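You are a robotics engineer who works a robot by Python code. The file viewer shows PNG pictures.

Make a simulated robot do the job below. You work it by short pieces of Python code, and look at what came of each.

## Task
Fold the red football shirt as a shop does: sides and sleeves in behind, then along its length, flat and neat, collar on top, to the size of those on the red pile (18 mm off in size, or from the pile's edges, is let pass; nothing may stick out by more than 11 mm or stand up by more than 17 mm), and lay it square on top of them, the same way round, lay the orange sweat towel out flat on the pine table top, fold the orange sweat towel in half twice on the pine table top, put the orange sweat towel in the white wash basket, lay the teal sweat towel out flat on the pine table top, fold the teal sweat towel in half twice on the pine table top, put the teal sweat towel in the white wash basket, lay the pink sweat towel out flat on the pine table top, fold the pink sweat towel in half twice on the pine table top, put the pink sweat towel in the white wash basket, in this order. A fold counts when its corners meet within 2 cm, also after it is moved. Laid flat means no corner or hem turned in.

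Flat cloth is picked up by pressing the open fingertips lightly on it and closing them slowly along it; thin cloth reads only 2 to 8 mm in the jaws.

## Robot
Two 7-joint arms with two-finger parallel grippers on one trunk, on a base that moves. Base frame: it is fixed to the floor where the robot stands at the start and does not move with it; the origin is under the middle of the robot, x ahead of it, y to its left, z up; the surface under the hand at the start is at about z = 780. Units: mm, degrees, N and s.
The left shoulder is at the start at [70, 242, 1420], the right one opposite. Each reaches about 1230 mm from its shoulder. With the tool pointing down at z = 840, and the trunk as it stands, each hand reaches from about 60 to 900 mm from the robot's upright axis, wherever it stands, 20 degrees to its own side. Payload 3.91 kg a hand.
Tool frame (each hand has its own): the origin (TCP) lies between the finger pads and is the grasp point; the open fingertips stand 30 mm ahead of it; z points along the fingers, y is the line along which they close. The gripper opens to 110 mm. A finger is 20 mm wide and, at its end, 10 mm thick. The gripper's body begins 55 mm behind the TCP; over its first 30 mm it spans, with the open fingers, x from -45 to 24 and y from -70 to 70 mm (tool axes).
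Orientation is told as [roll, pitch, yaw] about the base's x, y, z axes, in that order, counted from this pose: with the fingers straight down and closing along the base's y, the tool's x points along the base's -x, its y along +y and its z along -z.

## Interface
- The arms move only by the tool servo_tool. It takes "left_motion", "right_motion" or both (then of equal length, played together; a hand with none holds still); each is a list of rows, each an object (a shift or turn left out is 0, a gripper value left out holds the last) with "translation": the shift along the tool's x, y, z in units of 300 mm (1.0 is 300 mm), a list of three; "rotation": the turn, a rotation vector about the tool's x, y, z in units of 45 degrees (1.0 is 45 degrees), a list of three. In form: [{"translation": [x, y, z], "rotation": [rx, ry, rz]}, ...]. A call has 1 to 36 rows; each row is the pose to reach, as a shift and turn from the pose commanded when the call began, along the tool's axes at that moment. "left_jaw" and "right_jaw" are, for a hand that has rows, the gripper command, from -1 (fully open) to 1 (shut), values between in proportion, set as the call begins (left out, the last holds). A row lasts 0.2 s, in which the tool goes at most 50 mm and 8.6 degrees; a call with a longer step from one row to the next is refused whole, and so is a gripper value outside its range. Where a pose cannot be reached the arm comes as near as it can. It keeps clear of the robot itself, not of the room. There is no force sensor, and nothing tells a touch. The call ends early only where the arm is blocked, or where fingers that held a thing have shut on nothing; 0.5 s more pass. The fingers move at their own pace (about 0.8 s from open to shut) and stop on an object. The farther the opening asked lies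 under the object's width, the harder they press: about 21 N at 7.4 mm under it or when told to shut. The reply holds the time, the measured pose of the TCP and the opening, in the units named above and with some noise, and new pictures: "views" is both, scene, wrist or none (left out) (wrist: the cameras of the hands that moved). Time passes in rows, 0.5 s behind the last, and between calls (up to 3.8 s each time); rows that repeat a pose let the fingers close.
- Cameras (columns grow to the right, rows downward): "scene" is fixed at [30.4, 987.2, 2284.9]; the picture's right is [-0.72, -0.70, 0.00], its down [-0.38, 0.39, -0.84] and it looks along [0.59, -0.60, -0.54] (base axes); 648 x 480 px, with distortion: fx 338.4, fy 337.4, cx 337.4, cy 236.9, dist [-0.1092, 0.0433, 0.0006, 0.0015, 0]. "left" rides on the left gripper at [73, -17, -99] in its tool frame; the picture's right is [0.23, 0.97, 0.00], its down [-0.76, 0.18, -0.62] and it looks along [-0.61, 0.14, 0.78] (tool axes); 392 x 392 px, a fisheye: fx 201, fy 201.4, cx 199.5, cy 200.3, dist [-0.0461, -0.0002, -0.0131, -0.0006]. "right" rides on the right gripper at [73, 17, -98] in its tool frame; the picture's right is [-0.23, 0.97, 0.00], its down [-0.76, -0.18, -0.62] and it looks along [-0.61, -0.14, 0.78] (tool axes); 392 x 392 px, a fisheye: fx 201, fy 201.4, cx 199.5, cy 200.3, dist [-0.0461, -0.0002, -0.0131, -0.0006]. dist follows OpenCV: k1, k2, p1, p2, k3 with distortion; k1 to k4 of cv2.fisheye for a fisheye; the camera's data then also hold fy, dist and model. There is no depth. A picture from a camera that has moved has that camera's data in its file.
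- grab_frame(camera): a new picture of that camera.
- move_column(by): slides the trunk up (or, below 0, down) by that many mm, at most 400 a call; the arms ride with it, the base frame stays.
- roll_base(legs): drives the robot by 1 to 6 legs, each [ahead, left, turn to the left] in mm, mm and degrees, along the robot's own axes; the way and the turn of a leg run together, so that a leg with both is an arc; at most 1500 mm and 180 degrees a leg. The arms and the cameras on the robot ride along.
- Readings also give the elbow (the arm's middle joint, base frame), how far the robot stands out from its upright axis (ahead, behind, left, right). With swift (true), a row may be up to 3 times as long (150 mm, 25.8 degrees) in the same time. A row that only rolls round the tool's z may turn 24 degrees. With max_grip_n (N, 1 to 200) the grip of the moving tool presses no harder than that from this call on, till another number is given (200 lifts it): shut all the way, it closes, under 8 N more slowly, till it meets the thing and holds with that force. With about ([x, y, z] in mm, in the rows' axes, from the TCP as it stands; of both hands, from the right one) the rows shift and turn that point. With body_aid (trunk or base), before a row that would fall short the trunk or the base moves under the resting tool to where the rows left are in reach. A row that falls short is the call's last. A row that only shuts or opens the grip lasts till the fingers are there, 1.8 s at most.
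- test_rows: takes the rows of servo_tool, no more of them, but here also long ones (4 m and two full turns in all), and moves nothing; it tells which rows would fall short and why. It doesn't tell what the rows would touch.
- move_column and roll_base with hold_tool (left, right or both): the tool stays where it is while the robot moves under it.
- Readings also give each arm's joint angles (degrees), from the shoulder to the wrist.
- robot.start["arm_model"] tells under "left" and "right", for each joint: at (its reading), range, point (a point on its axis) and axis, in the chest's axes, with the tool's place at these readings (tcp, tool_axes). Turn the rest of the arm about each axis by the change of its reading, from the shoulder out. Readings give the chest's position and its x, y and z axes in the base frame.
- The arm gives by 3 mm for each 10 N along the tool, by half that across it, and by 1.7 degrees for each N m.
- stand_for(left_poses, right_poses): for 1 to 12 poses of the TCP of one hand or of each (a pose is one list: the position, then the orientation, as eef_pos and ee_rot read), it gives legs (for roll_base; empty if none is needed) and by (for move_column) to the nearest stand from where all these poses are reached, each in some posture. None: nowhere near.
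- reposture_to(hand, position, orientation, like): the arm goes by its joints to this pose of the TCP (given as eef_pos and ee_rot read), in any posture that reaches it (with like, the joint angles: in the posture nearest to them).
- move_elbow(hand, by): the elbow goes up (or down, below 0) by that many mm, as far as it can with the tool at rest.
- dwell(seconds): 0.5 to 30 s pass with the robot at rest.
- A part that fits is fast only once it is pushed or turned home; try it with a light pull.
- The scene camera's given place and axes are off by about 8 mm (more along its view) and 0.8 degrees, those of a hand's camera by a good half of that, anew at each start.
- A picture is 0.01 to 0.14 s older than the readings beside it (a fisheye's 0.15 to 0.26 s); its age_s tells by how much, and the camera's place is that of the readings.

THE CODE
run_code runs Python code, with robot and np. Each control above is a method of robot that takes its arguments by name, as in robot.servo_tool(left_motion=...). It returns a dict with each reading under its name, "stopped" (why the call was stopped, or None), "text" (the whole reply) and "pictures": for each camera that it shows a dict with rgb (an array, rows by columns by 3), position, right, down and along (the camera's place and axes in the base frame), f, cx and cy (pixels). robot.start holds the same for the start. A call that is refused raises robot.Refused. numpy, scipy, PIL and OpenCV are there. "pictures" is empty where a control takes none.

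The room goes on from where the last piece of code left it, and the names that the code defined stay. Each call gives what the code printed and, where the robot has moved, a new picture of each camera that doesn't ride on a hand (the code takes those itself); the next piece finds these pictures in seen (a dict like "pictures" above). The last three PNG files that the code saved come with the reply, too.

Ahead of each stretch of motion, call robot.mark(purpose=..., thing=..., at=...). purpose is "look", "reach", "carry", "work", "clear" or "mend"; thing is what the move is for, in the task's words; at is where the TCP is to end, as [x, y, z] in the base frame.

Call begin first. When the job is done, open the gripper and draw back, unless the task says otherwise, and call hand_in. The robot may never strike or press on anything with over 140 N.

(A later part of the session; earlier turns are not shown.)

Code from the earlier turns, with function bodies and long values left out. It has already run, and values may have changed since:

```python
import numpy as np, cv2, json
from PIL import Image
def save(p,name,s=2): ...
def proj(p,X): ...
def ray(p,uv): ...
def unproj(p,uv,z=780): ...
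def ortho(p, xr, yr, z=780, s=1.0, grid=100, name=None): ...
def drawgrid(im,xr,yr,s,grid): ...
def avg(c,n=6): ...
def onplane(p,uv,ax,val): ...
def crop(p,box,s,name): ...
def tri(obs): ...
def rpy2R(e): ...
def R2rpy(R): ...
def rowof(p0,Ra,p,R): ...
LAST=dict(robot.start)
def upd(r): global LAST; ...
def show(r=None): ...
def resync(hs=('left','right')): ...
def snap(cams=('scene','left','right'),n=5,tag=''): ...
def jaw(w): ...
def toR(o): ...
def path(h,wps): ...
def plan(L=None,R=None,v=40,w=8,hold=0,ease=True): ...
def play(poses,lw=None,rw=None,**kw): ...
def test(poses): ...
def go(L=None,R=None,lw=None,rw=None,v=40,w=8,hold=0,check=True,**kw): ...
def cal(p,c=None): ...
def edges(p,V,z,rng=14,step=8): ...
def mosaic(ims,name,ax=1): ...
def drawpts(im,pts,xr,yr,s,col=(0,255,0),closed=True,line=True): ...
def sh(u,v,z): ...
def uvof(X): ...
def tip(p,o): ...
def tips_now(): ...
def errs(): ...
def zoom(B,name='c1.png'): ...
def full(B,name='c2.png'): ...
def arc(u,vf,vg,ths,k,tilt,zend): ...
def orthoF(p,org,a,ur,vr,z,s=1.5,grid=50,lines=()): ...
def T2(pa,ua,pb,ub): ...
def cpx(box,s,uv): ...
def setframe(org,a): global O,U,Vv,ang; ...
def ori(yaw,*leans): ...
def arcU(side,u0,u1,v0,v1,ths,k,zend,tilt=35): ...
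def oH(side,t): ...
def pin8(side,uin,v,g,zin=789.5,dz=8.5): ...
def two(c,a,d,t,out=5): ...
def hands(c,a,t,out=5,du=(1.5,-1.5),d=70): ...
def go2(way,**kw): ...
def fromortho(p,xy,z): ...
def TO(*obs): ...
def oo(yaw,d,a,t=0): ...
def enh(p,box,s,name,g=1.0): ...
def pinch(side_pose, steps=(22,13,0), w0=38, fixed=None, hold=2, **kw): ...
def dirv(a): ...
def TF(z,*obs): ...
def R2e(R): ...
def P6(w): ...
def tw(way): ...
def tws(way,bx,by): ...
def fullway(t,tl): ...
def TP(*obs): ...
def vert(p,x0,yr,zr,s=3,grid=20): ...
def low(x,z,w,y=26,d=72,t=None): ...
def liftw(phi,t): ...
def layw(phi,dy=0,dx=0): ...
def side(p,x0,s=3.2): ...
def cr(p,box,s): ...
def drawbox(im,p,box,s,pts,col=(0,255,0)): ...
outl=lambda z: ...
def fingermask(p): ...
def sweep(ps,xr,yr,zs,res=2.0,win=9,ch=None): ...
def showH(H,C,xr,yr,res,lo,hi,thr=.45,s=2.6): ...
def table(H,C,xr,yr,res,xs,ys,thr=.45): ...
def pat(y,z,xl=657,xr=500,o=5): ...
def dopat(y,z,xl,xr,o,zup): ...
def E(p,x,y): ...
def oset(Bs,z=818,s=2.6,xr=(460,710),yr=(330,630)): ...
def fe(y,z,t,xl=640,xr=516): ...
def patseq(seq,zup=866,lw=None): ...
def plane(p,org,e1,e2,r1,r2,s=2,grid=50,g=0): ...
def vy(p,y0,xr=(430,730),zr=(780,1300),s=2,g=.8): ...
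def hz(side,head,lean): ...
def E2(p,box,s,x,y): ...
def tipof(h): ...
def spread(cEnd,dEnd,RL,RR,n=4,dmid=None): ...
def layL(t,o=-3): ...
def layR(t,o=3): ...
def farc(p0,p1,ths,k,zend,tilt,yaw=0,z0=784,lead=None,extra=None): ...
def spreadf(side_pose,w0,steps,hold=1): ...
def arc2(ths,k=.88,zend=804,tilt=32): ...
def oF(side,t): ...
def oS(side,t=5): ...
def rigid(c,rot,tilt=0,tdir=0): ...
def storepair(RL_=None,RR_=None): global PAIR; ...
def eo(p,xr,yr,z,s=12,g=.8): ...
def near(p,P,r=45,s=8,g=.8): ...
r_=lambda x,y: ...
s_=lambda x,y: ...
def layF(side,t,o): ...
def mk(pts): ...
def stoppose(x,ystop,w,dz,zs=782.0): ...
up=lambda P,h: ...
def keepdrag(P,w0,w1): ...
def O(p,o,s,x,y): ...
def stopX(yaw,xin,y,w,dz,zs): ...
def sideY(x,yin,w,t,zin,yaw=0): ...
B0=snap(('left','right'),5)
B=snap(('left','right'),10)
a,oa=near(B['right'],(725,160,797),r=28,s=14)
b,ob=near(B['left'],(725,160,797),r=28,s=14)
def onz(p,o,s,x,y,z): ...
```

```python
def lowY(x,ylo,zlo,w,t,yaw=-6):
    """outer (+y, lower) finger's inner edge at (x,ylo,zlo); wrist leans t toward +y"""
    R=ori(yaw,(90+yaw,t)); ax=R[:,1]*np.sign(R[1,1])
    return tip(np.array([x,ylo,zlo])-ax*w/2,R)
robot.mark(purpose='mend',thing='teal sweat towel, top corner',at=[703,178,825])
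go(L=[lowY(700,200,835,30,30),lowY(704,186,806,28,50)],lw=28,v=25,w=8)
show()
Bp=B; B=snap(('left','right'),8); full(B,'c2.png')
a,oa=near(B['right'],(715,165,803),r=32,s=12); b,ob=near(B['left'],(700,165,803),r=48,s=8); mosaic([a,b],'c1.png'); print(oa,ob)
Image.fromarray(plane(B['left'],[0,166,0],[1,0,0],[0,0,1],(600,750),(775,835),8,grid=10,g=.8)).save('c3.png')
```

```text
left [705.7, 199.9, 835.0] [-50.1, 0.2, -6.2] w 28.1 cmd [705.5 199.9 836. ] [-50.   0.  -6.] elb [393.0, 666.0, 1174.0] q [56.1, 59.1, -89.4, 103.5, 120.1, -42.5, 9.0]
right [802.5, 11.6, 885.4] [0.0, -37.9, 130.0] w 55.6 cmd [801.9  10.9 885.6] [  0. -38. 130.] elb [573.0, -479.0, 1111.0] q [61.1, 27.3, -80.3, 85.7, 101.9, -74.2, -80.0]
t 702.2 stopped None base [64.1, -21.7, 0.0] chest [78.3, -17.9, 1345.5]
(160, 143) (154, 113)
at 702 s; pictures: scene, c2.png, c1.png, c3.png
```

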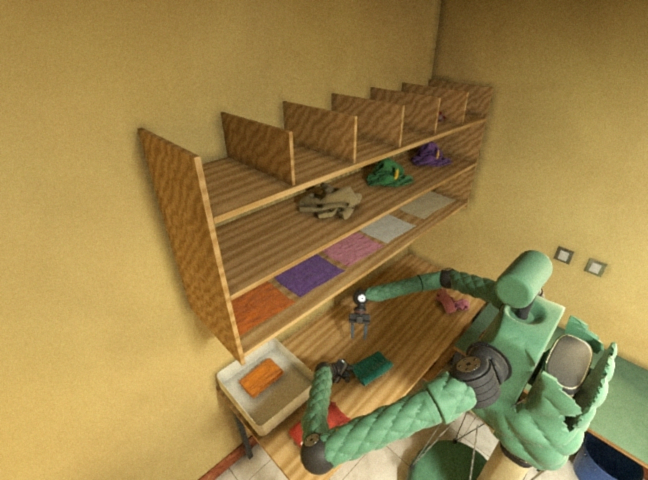

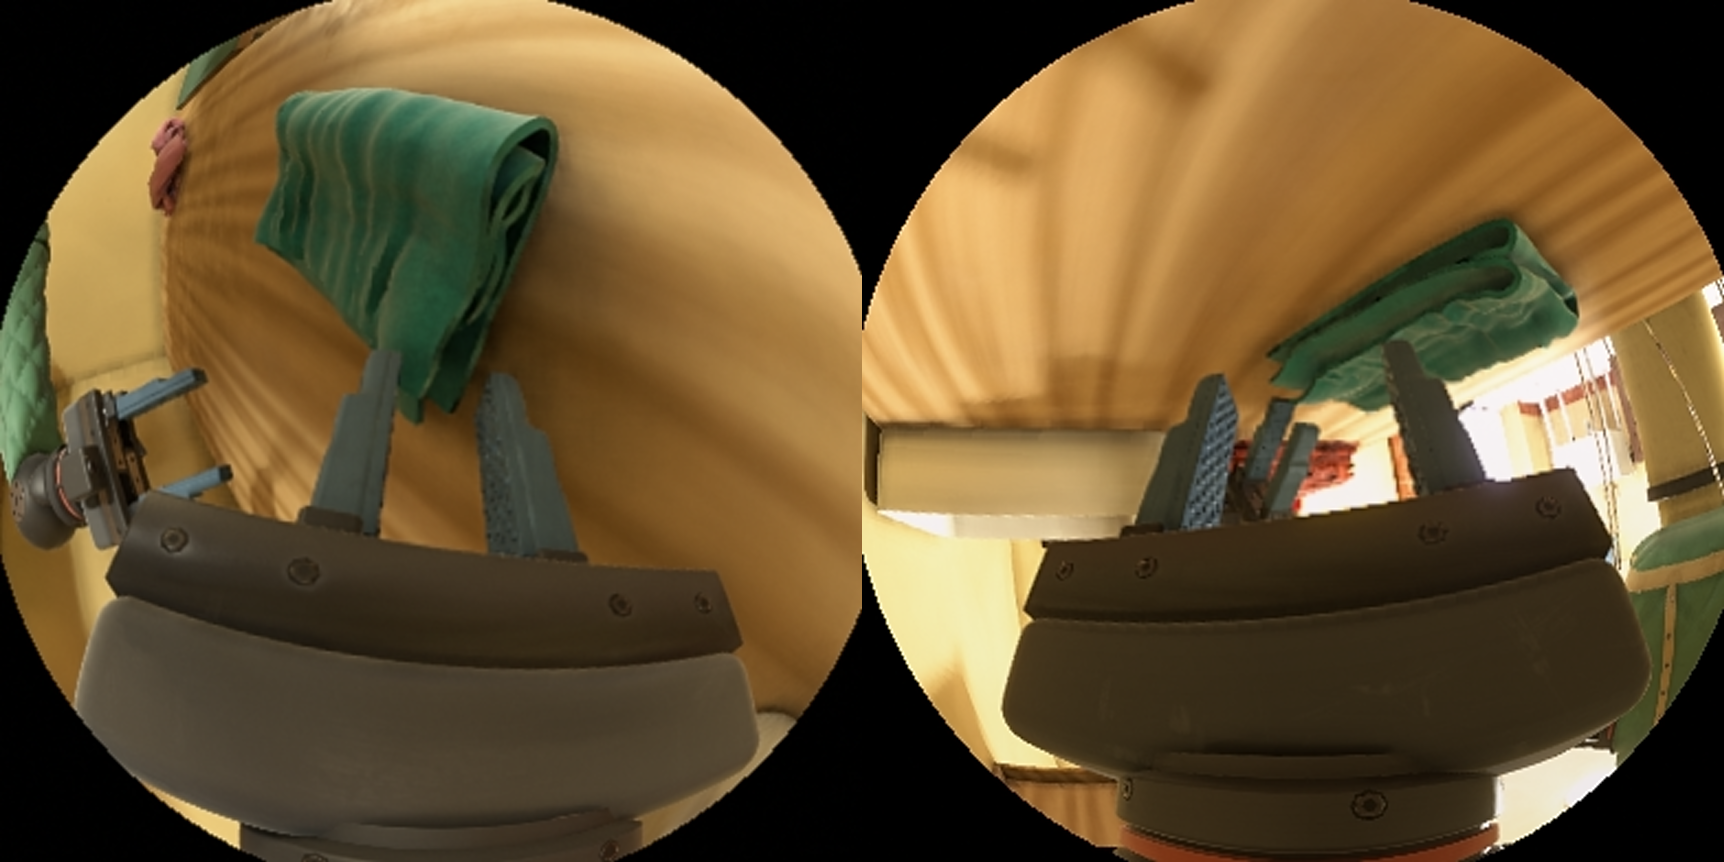

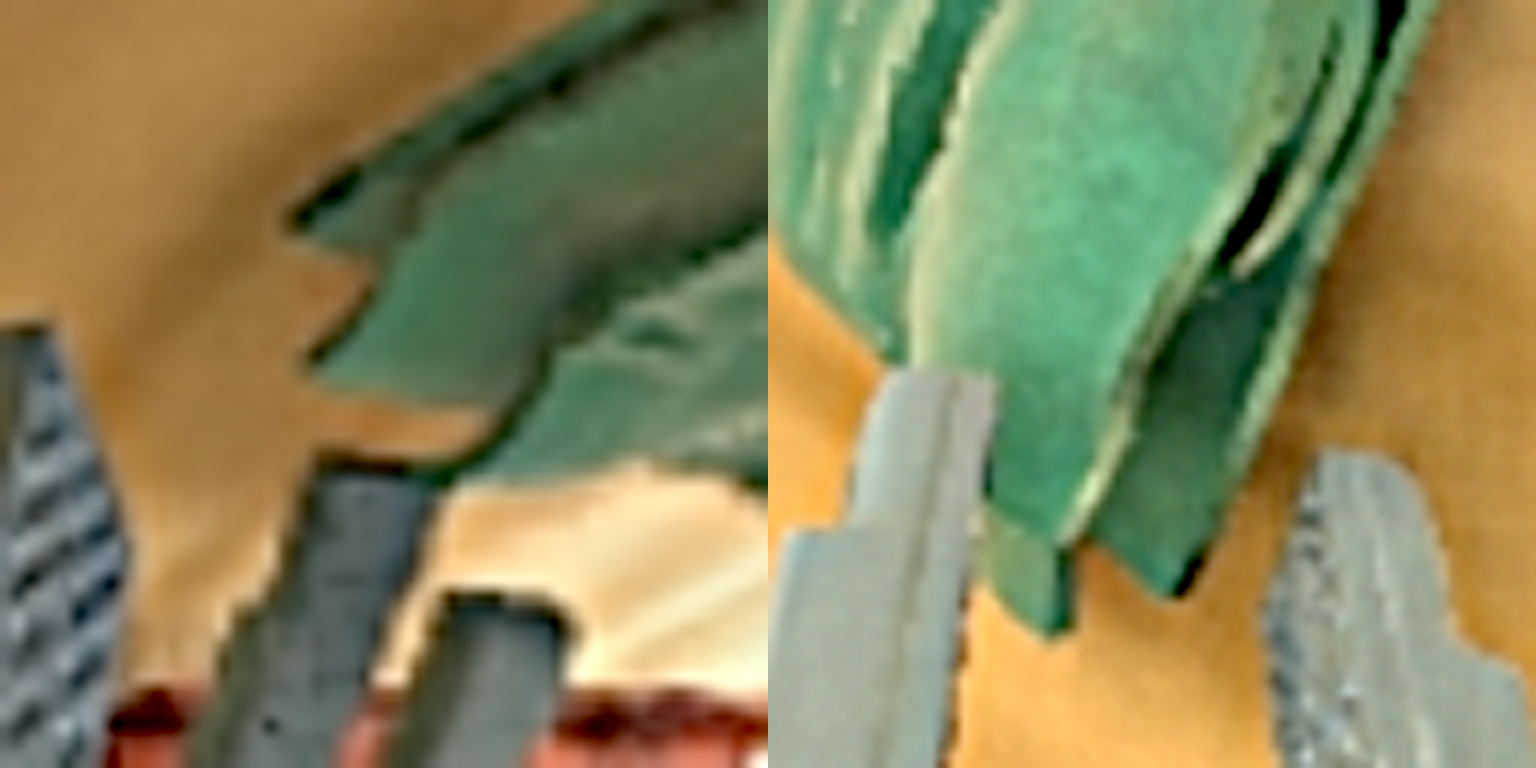

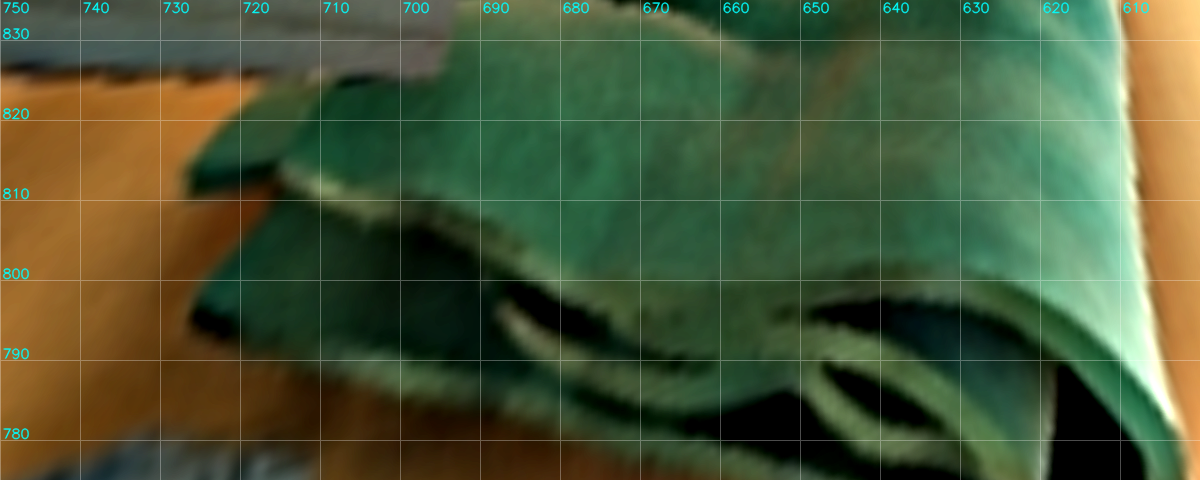

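```python
robot.mark(purpose='look',thing='teal sweat towel, layers of the left edge',at=[700,190,850])
Bq=B
go(L=[tip((708,178,836),ori(-50,(90,48))),tip((715,165,836),ori(-95,(85,50)))],lw=60,v=25,w=8.4)
show()
B=snap(('left',),10); full(B,'c2.png')
b,ob=near(B['left'],(680,168,795),r=70,s=8); Image.fromarray(b).save('c1.png'); print(ob, B['left']['position'])
Image.fromarray(plane(B['left'],[0,168,0],[1,0,0],[0,0,1],(595,750),(772,830),9,grid=10,g=.8)).save('c3.png')
```

```text
left [716.8, 188.5, 854.7] [0.0, -50.0, -94.9] w 60.2 cmd [717.  187.9 855.3] [ -0. -50. -95.] elb [380.0, 662.0, 1146.0] q [49.3, 58.2, -78.4, 104.5, 113.2, -46.1, -74.2]
right [802.4, 11.8, 885.4] [0.0, -37.9, 130.0] w 55.6 cmd [801.9  10.9 885.6] [  0. -38. 130.] elb [573.0, -479.0, 1111.0] q [61.1, 27.3, -80.3, 85.7, 101.9, -74.2, -80.0]
t 705.1 stopped None base [64.1, -21.8, 0.0] chest [78.1, -18.1, 1345.7]
(95, 46) [710.3 312.2 862.2]
at 705 s; pictures: scene, c2.png, c1.png, c3.png
```

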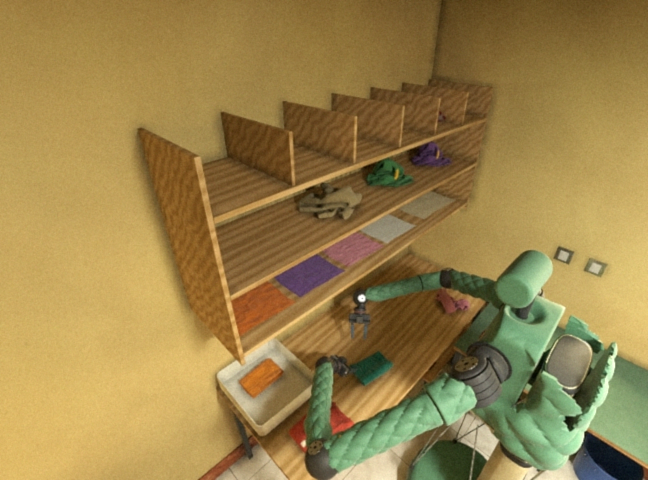

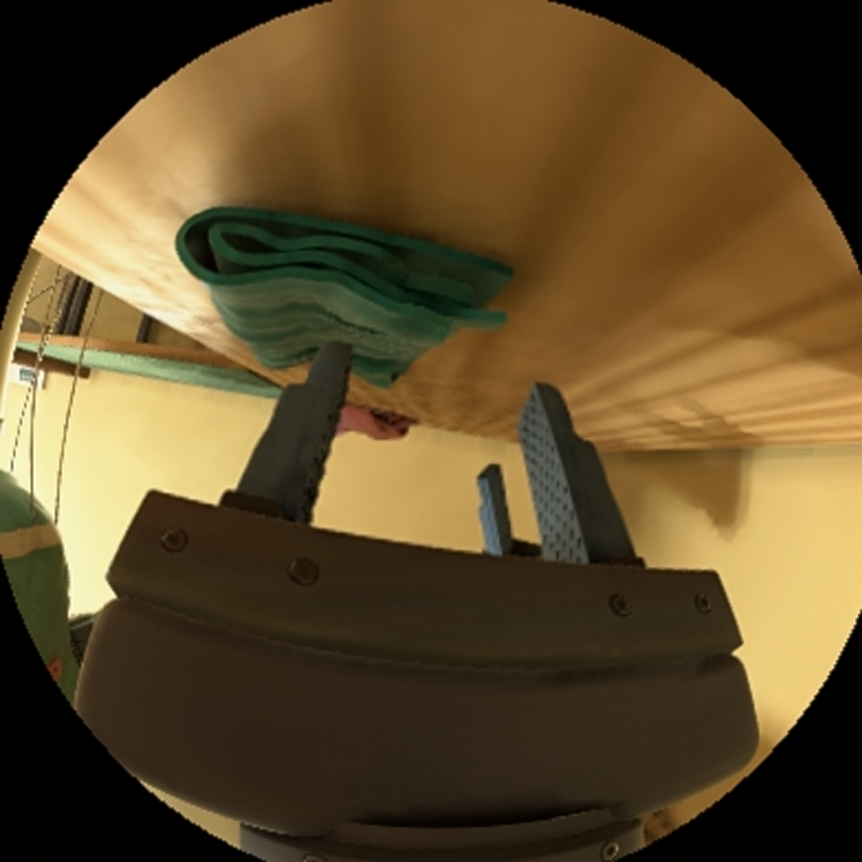

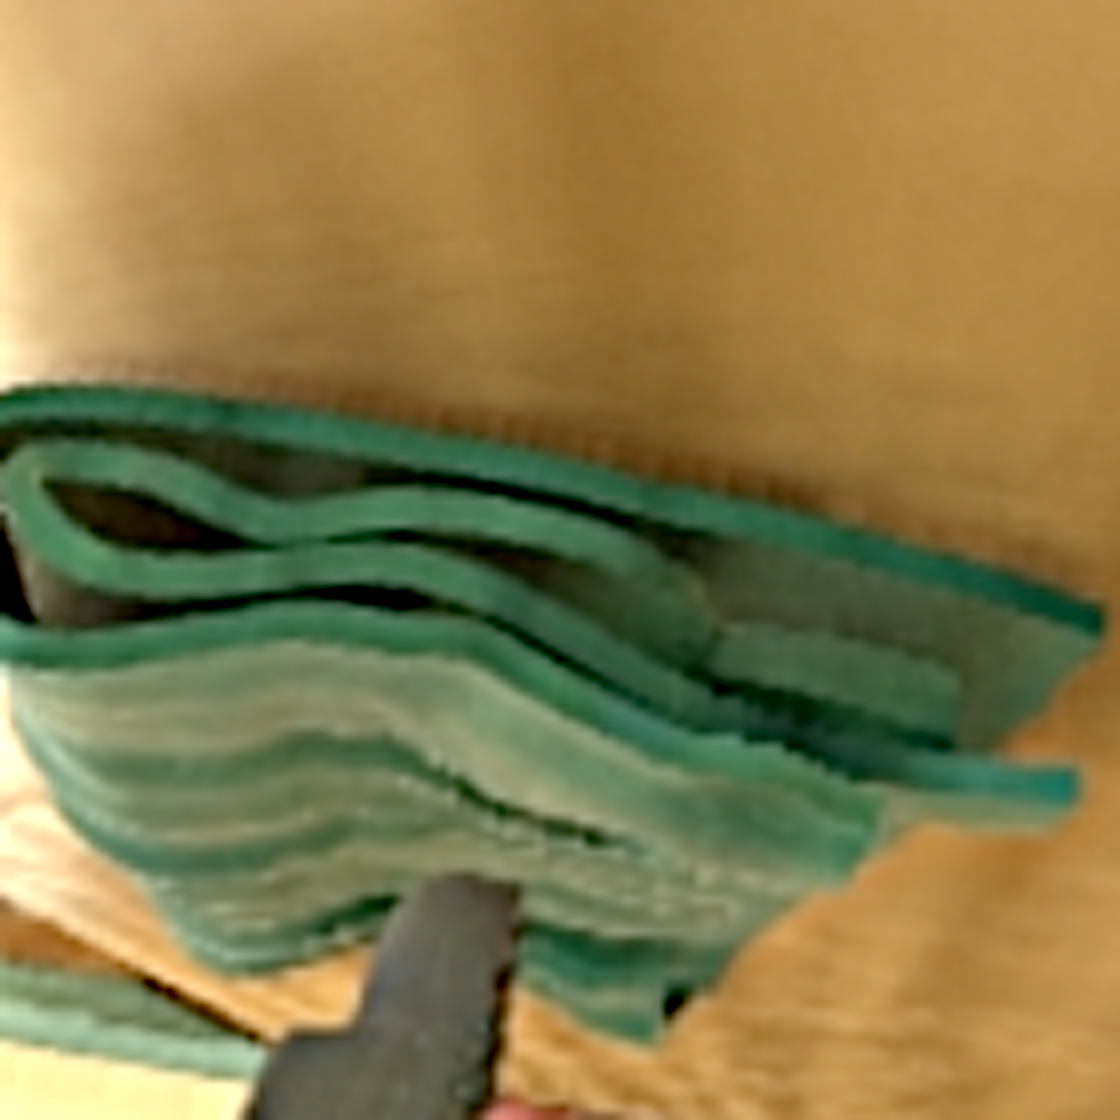

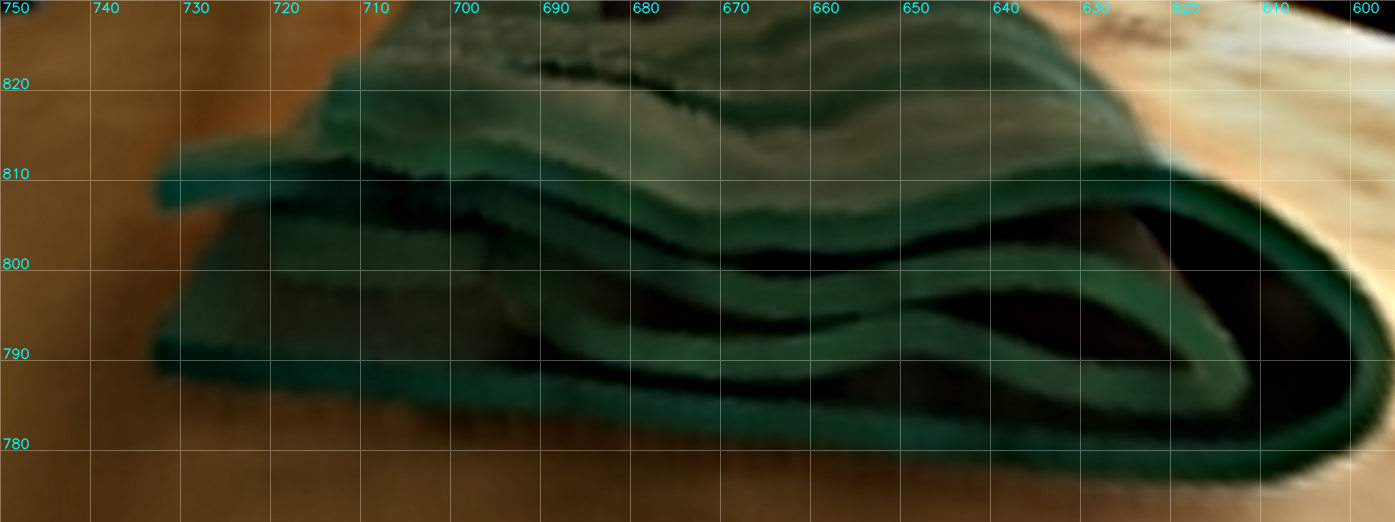

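```python
B=snap(('left','right'),16)
def near2(p,P,r,s,gam=.55,g=1.2):
    uv=proj(cal(p),np.array([P],float))[0]; x0=int(np.clip(uv[0]-r,0,p['rgb'].shape[1]-2*r)); y0=int(np.clip(uv[1]-r,0,p['rgb'].shape[0]-2*r))
    im=p['rgb'][y0:y0+2*r,x0:x0+2*r].astype(np.float32); im=cv2.resize(im,None,fx=s,fy=s,interpolation=cv2.INTER_LANCZOS4)
    im=im+g*(im-cv2.GaussianBlur(im,(0,0),s*2)); v=im[...,1]; lo,hi=np.percentile(v,1),np.percentile(v,60)
    im=255*np.clip((im-lo*.6)/(hi*1.25-lo*.6),0,1)**gam
    return im.astype(np.uint8),(x0,y0)
a,oa=near2(B['right'],(720,140,793),26,15,.9); b,ob=near2(B['left'],(712,150,793),26,15,.9); mosaic([a,b],'c1.png'); print(oa,ob)
for P in [(720,143,790),(720,130,788),(720,160,790),(729,160,785)]:
    print(P,((proj(cal(B['right']),np.array([P],float))[0]+.5-oa)*15).round(),((proj(cal(B['left']),np.array([P],float))[0]+.5-ob)*15+[780,0]).round())
```

```text
(170, 136) (178, 103)
(720, 143, 790) [394. 398.] [1312.  424.]
(720, 130, 788) [454. 325.] [1291.  470.]
(720, 160, 790) [318. 466.] [1350.  313.]
(729, 160, 785) [239. 415.] [1522.  270.]
at 705 s; pictures: c1.png
```

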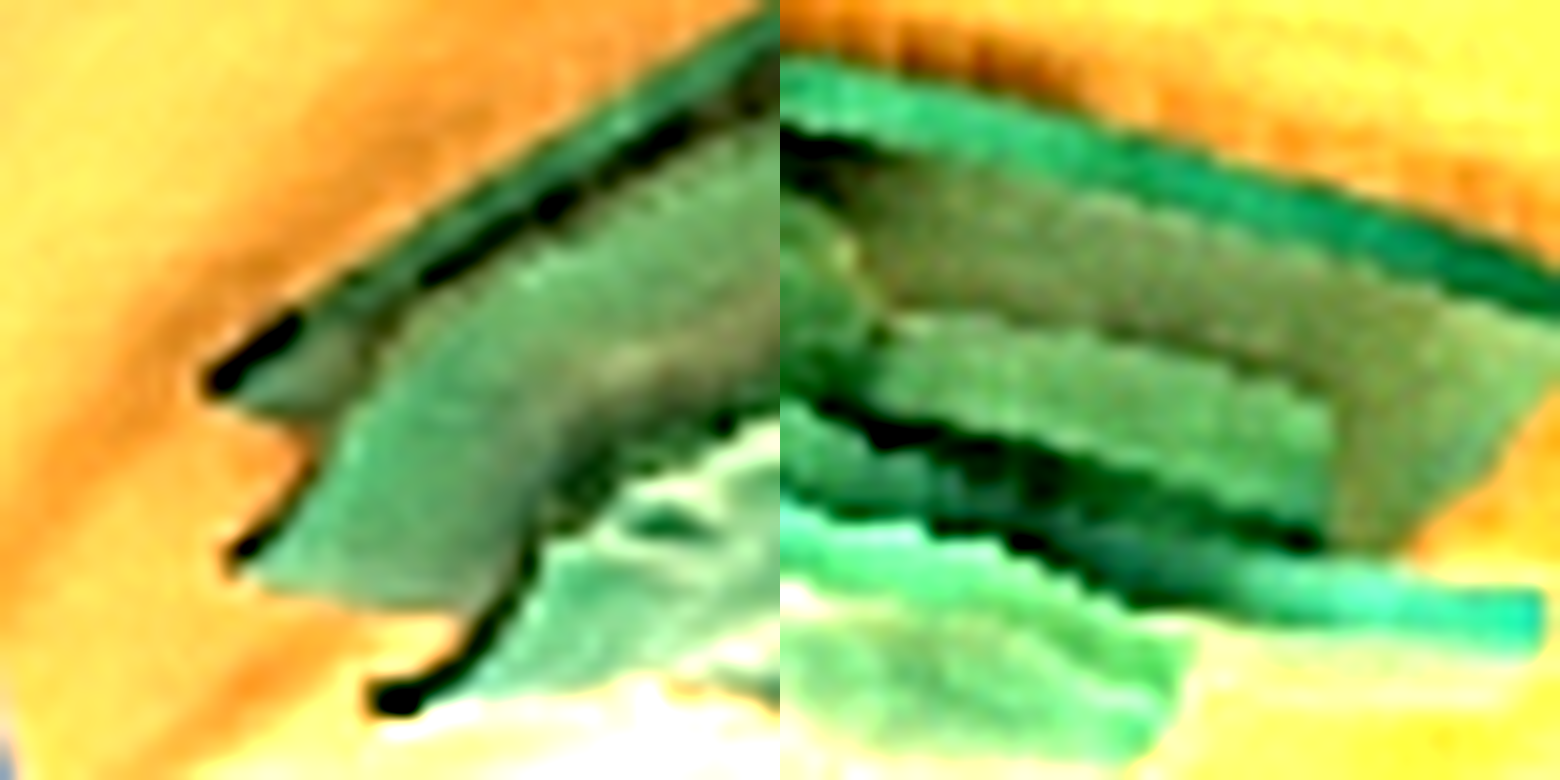

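```python
robot.mark(purpose='mend',thing='teal sweat towel, top corner',at=[705,176,831])
go(L=[tip((712,180,834),ori(-52,(85,50))),lowY(707,184,806,26,50,-9)],lw=26,v=25,w=8.4)
go(L=[lowY(705,168,803.5,26,50,-9),lowY(704.3,162,808.3,26,50,-9),lowY(703,154,811,26,50,-9)],v=6,hold=1)
B0=snap(('left','right'),6)
go(L=[lowY(703,154,811,14,50,-9)],lw=14,hold=1,check=False)
go(L=[lowY(703,154,811,3,50,-9)],lw=0,hold=2,check=False)
show()
B=snap(('left','right'),6); full(B,'c2.png')
a,oa=near(B0['left'],(700,160,808),r=40,s=9); b,ob=near(B['left'],(700,160,808),r=40,s=9); c,oc=near(B0['right'],(715,160,805),r=30,s=12); d,od=near(B['right'],(715,160,805),r=30,s=12)
Image.fromarray(np.concatenate([np.concatenate([a,b],1),np.concatenate([c,d],1)],0)).save('c1.png')
```

```text
left [706.4, 176.1, 830.6] [-50.1, 0.2, -9.1] w 3.0 cmd [706.4 175.7 831.4] [-50.   0.  -9.] elb [411.0, 652.0, 1167.0] q [56.7, 56.6, -90.2, 102.7, 119.5, -43.6, 8.5]
right [802.4, 11.7, 885.3] [0.0, -37.9, 130.0] w 55.6 cmd [801.9  10.9 885.6] [  0. -38. 130.] elb [573.0, -479.0, 1112.0] q [61.0, 27.3, -80.4, 85.6, 101.9, -74.2, -80.0]
t 711.0 stopped None base [64.1, -21.8, 0.0] chest [78.3, -18.2, 1346.6]
at 711 s; pictures: scene, c2.png, c1.png
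```

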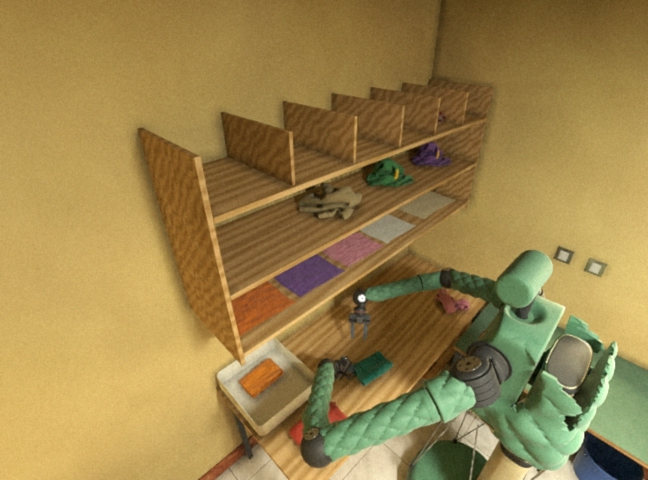

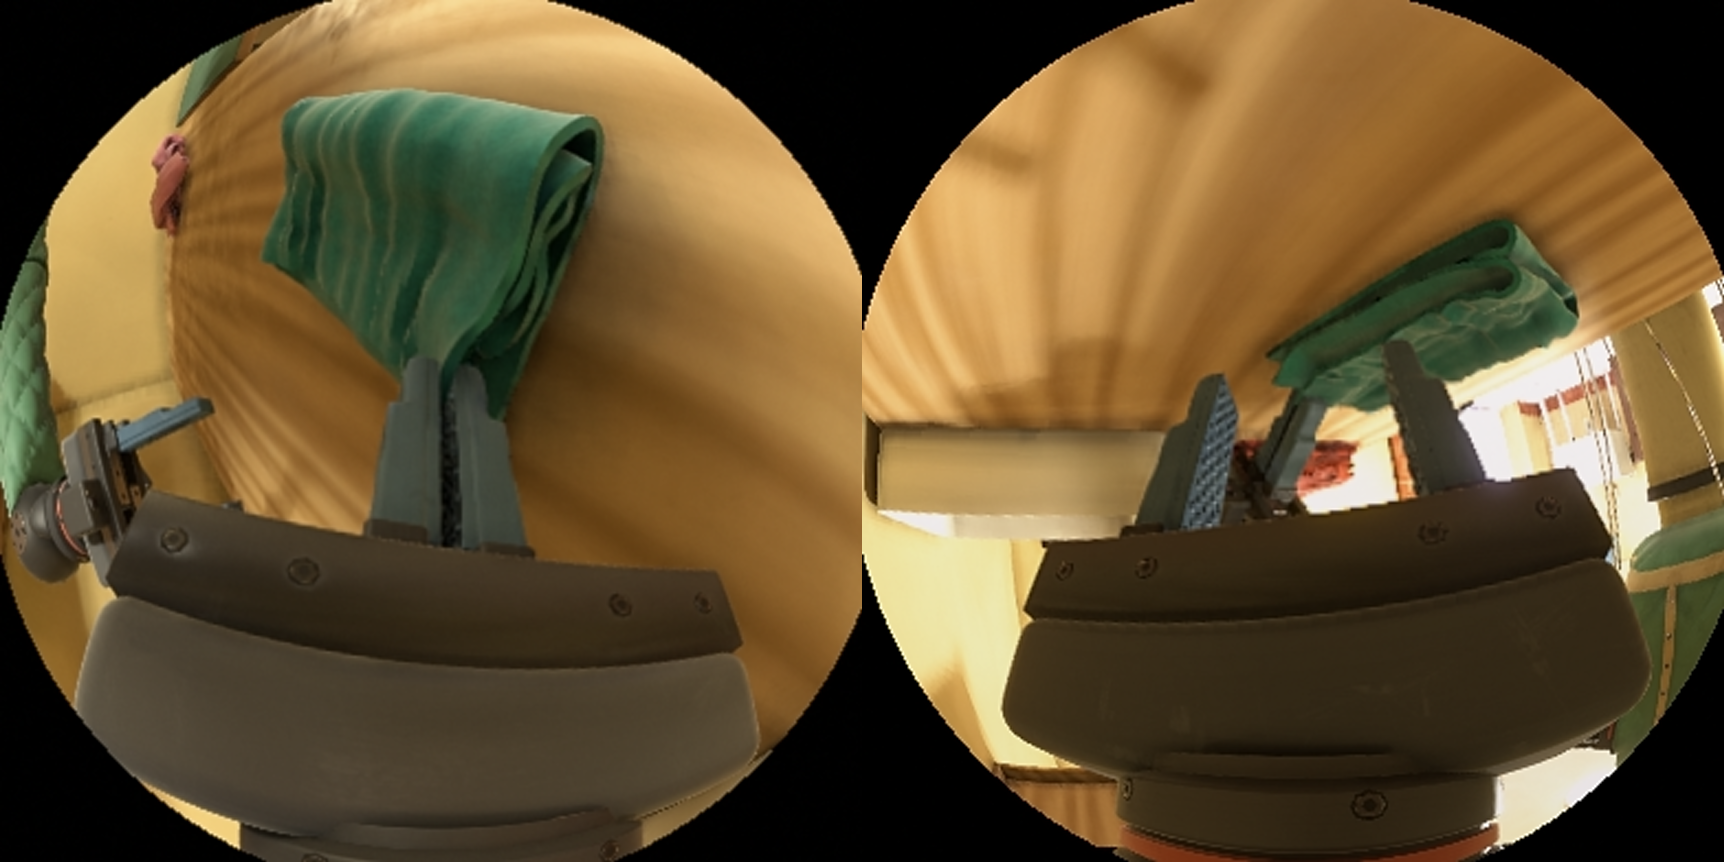

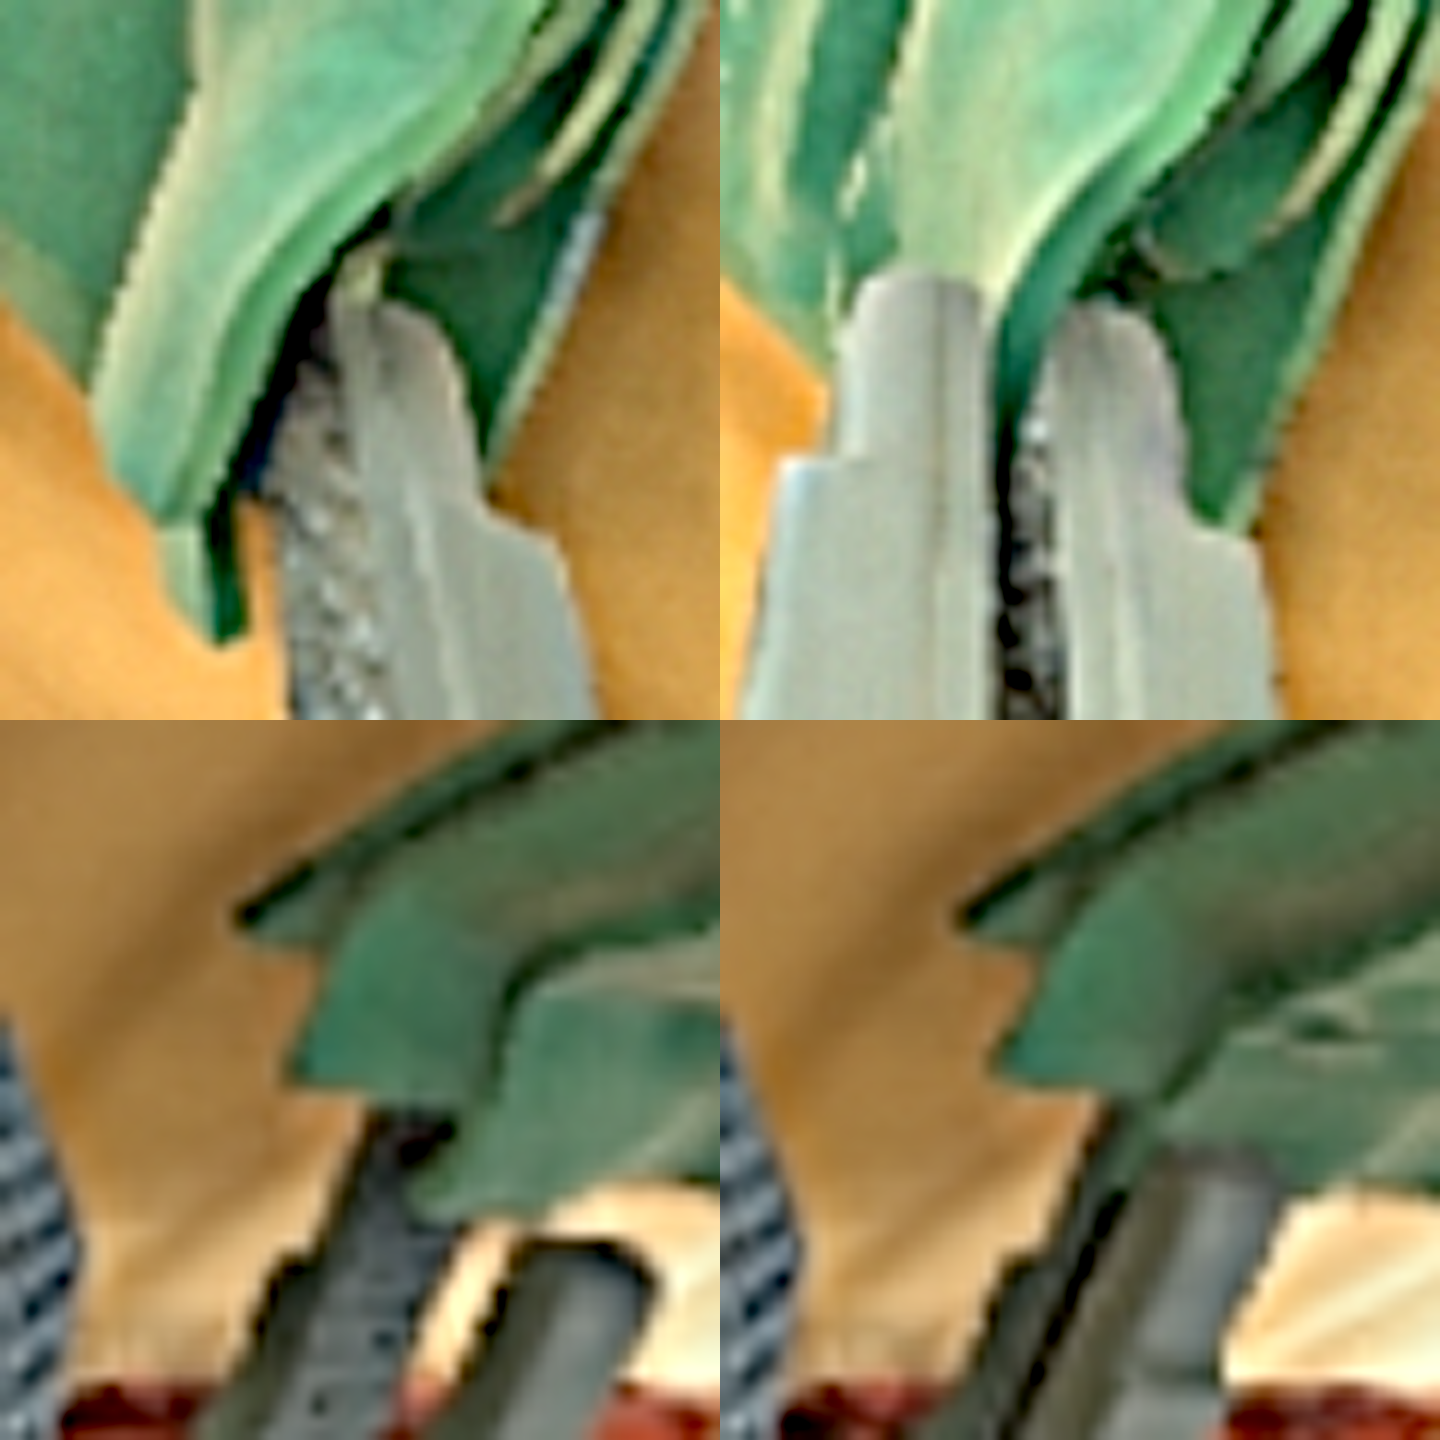

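```python
go(L=[lowY(703,155,822,3,50,-9),lowY(712,151,823,3,50,-10),lowY(719,149,816,3,50,-11)],v=8,hold=1)
B0=snap(('left','right'),6)
go(L=[lowY(719,149,816,16,50,-11)],lw=16,hold=1,check=False)
go(L=[lowY(722,166,819,22,50,-11),lowY(722,184,830,30,50,-20),tip((715,166,838),ori(-95,(85,50)))],lw=40,v=16,w=8.4)
show()
B=snap(('left','right'),10); full(B0,'c2.png')
a,oa=near(B['right'],(722,155,797),r=28,s=14); b,ob=near(B['left'],(715,160,797),r=28,s=14); mosaic([a,b],'c1.png'); print(oa,ob)
Image.fromarray(plane(B['left'],[0,168,0],[1,0,0],[0,0,1],(595,750),(772,830),9,grid=10,g=.8)).save('c3.png')
```

```text
left [717.1, 189.1, 856.9] [-0.1, -50.2, -95.0] w 40.0 cmd [717.  188.9 857.3] [  0. -50. -95.] elb [380.0, 662.0, 1146.0] q [49.2, 58.2, -78.1, 104.5, 113.6, -46.5, -74.5]
right [802.5, 11.6, 885.3] [0.0, -38.0, 130.0] w 55.6 cmd [801.9  10.9 885.6] [  0. -38. 130.] elb [573.0, -479.0, 1111.0] q [61.0, 27.3, -80.3, 85.6, 101.9, -74.2, -80.0]
t 716.5 stopped None base [64.1, -21.8, 0.0] chest [78.1, -18.1, 1345.8]
(163, 141) (180, 99)
at 717 s; pictures: scene, c2.png, c1.png, c3.png
```

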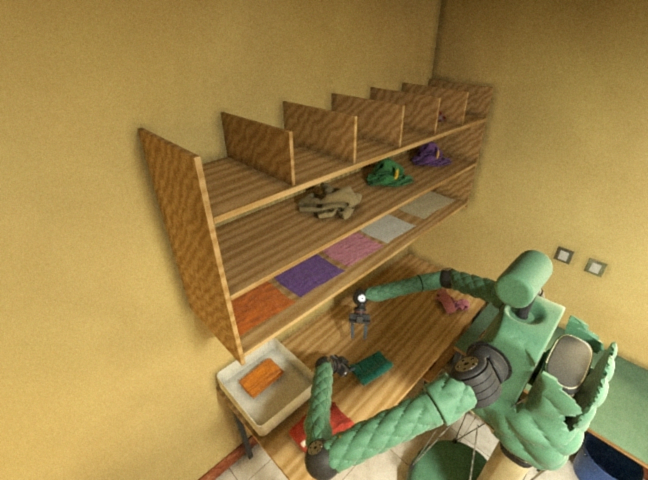

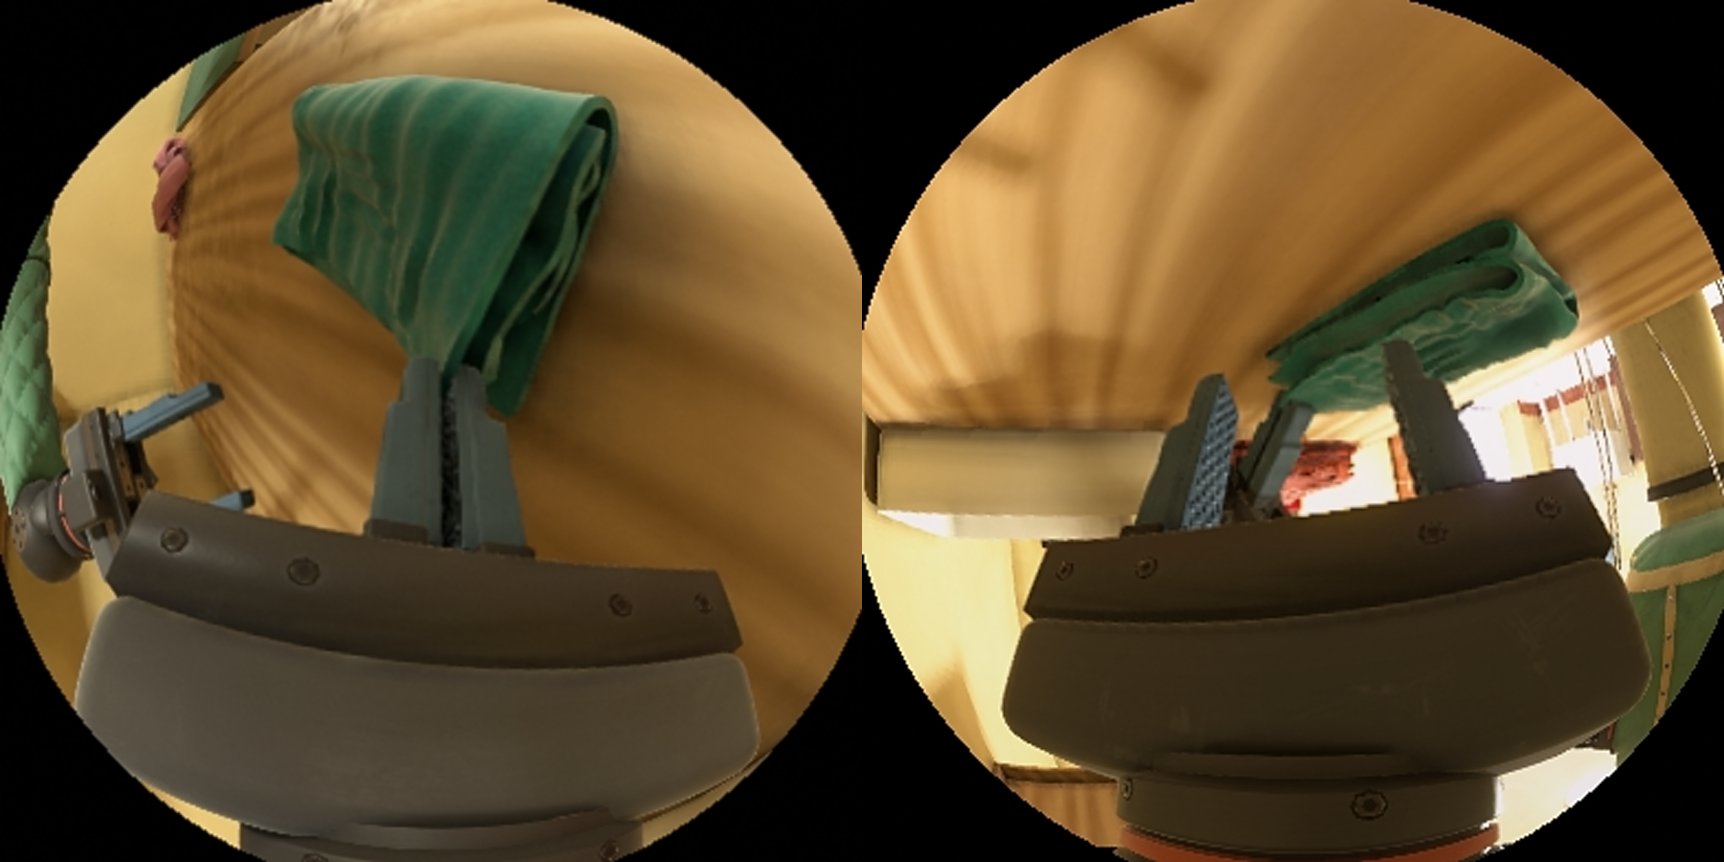

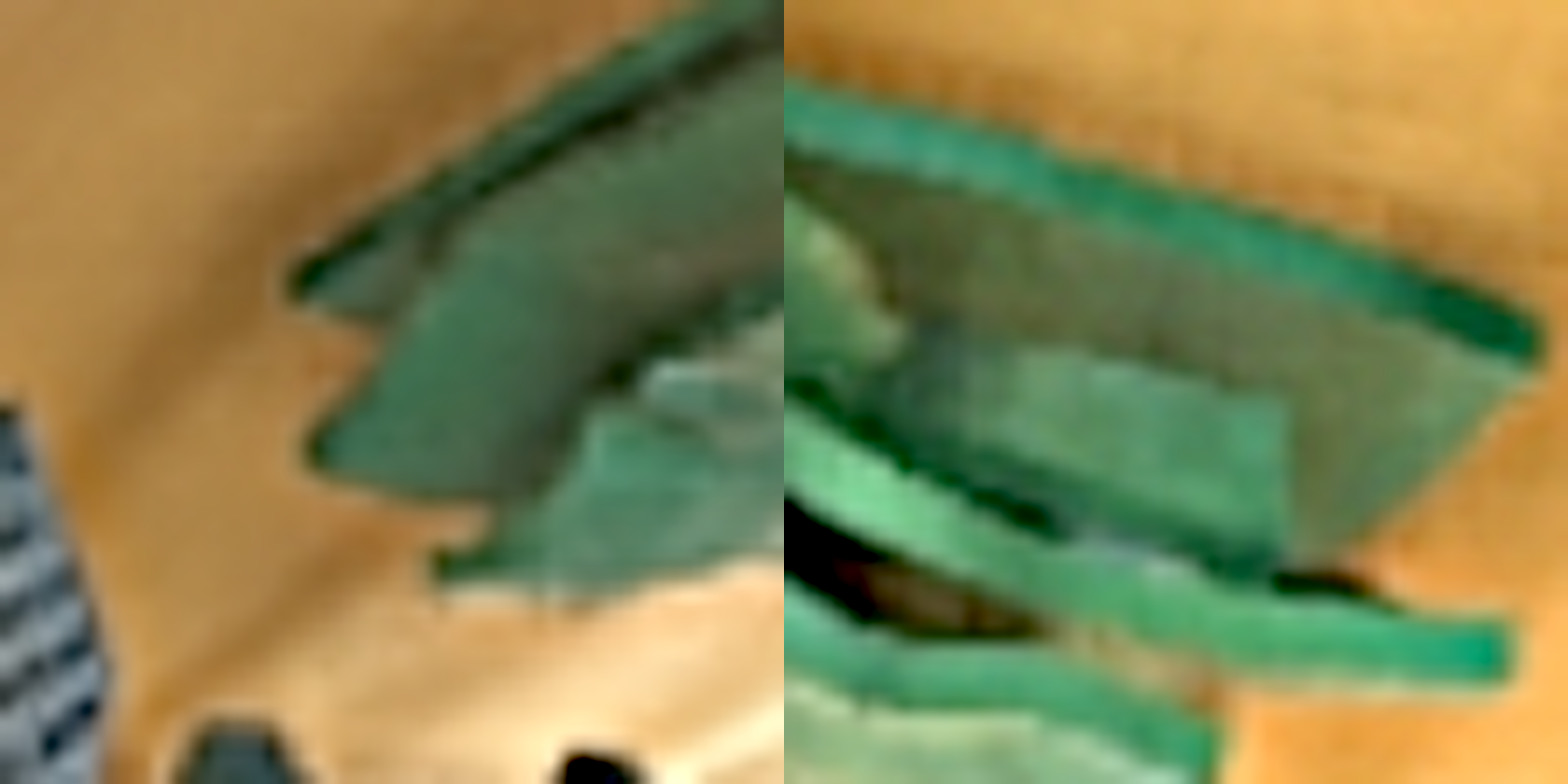

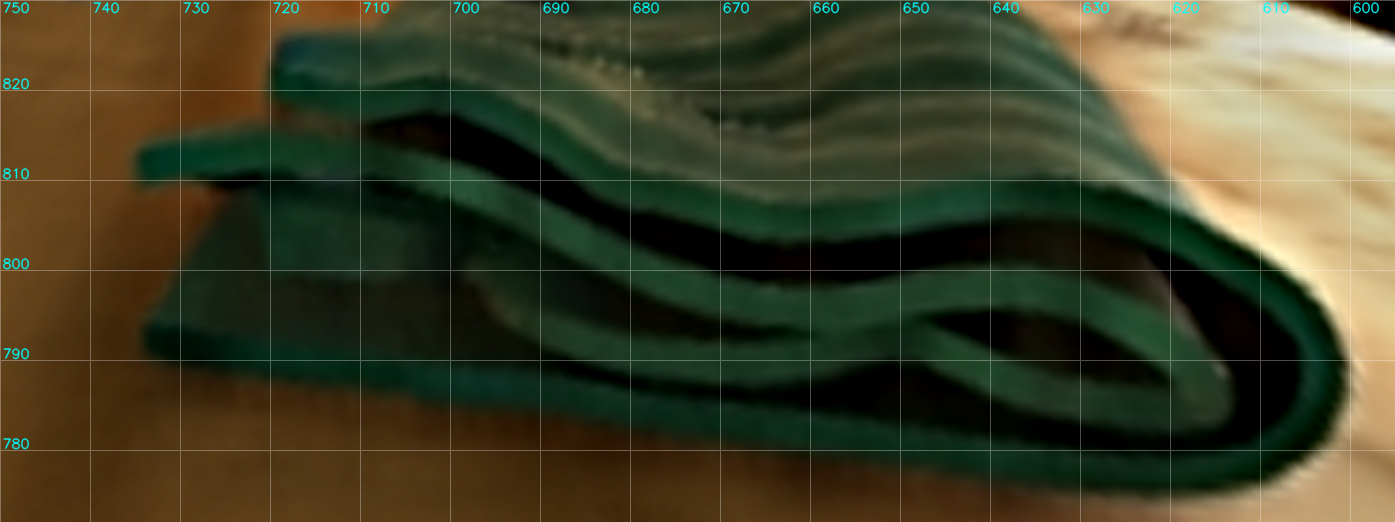

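```python
print('second',TP(O(B['right'],oa,14,315,450),O(B['left'],ob,14,1510-784,652)))
print('top',TP(O(B['right'],oa,14,435,570),O(B['left'],ob,14,1222-784,745)))
print('bottom',TP(O(B['right'],oa,14,292,285),O(B['left'],ob,14,1545-784,345)))
```

```text
second (array([736.8, 151.4, 805.7]), np.float64(0.5))
top (array([720.5, 156.2, 816.7]), np.float64(0.2))
bottom (array([736.2, 153. , 785. ]), np.float64(0.2))
at 717 s; pictures: none, as the robot has not moved
```

```python
go(L=[tip((716,176,836),ori(-52,(85,50))),lowY(714,178,812,26,50,-10)],lw=26,v=25,w=8.4)
go(L=[lowY(712,164,810.5,26,50,-10),lowY(711,156,811.5,26,50,-10),lowY(709.5,147,814,26,50,-10)],v=7)
go(L=[lowY(709.5,147,814,14,50,-10)],lw=14,hold=1,check=False)
go(L=[lowY(709.5,147,814,3,50,-10)],lw=0,hold=2,check=False)
show(); wv=LAST['left_width']
if 1.5<wv<4.5:
    go(L=[lowY(714,147,817,3,50,-10),lowY(730,142,815,3,50,-12)],v=7,hold=2)
    B0=snap(('left','right'),4)
    go(L=[lowY(730,142,815,16,50,-12)],lw=16,hold=1,check=False)
    go(L=[lowY(733,160,819,22,50,-12),lowY(730,178,832,30,50,-20),tip((715,166,838),ori(-95,(85,50)))],lw=40,v=16,w=8.4)
    show()
B=snap(('left','right'),10); full(B0,'c2.png')
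a,oa=near(B['right'],(727,152,797),r=28,s=14); b,ob=near(B['left'],(722,157,797),r=28,s=14); mosaic([a,b],'c1.png'); print(oa,ob)
Image.fromarray(plane(B['left'],[0,165,0],[1,0,0],[0,0,1],(595,750),(772,830),9,grid=10,g=.8)).save('c3.png')
```

```text
left [712.8, 169.0, 833.4] [-49.8, 0.0, -10.2] w 2.7 cmd [713.3 168.7 834.4] [-50.   0. -10.] elb [420.0, 647.0, 1167.0] q [57.9, 55.7, -90.9, 102.2, 119.5, -44.3, 8.6]
right [802.5, 11.7, 885.3] [0.0, -37.9, 130.0] w 55.6 cmd [801.9  10.9 885.6] [  0. -38. 130.] elb [573.0, -479.0, 1111.0] q [61.1, 27.3, -80.3, 85.7, 101.9, -74.2, -79.9]
t 722.3 stopped None base [64.1, -21.8, 0.0] chest [78.5, -18.3, 1345.4]
left [716.6, 188.8, 856.0] [0.3, -50.0, -95.2] w 39.7 cmd [717.  188.9 857.3] [  0. -50. -95.] elb [380.0, 662.0, 1147.0] q [49.4, 58.3, -78.4, 104.7, 113.2, -46.1, -74.3]
right [802.5, 11.7, 885.3] [0.0, -37.9, 130.0] w 55.6 cmd [801.9  10.9 885.6] [  0. -38. 130.] elb [573.0, -479.0, 1111.0] q [61.1, 27.3, -80.3, 85.7, 102.0, -74.3, -80.0]
t 727.7 stopped None base [64.1, -21.8, 0.0] chest [78.1, -18.0, 1345.4]
(161, 140) (188, 103)
at 728 s; pictures: scene, c2.png, c1.png, c3.png
```

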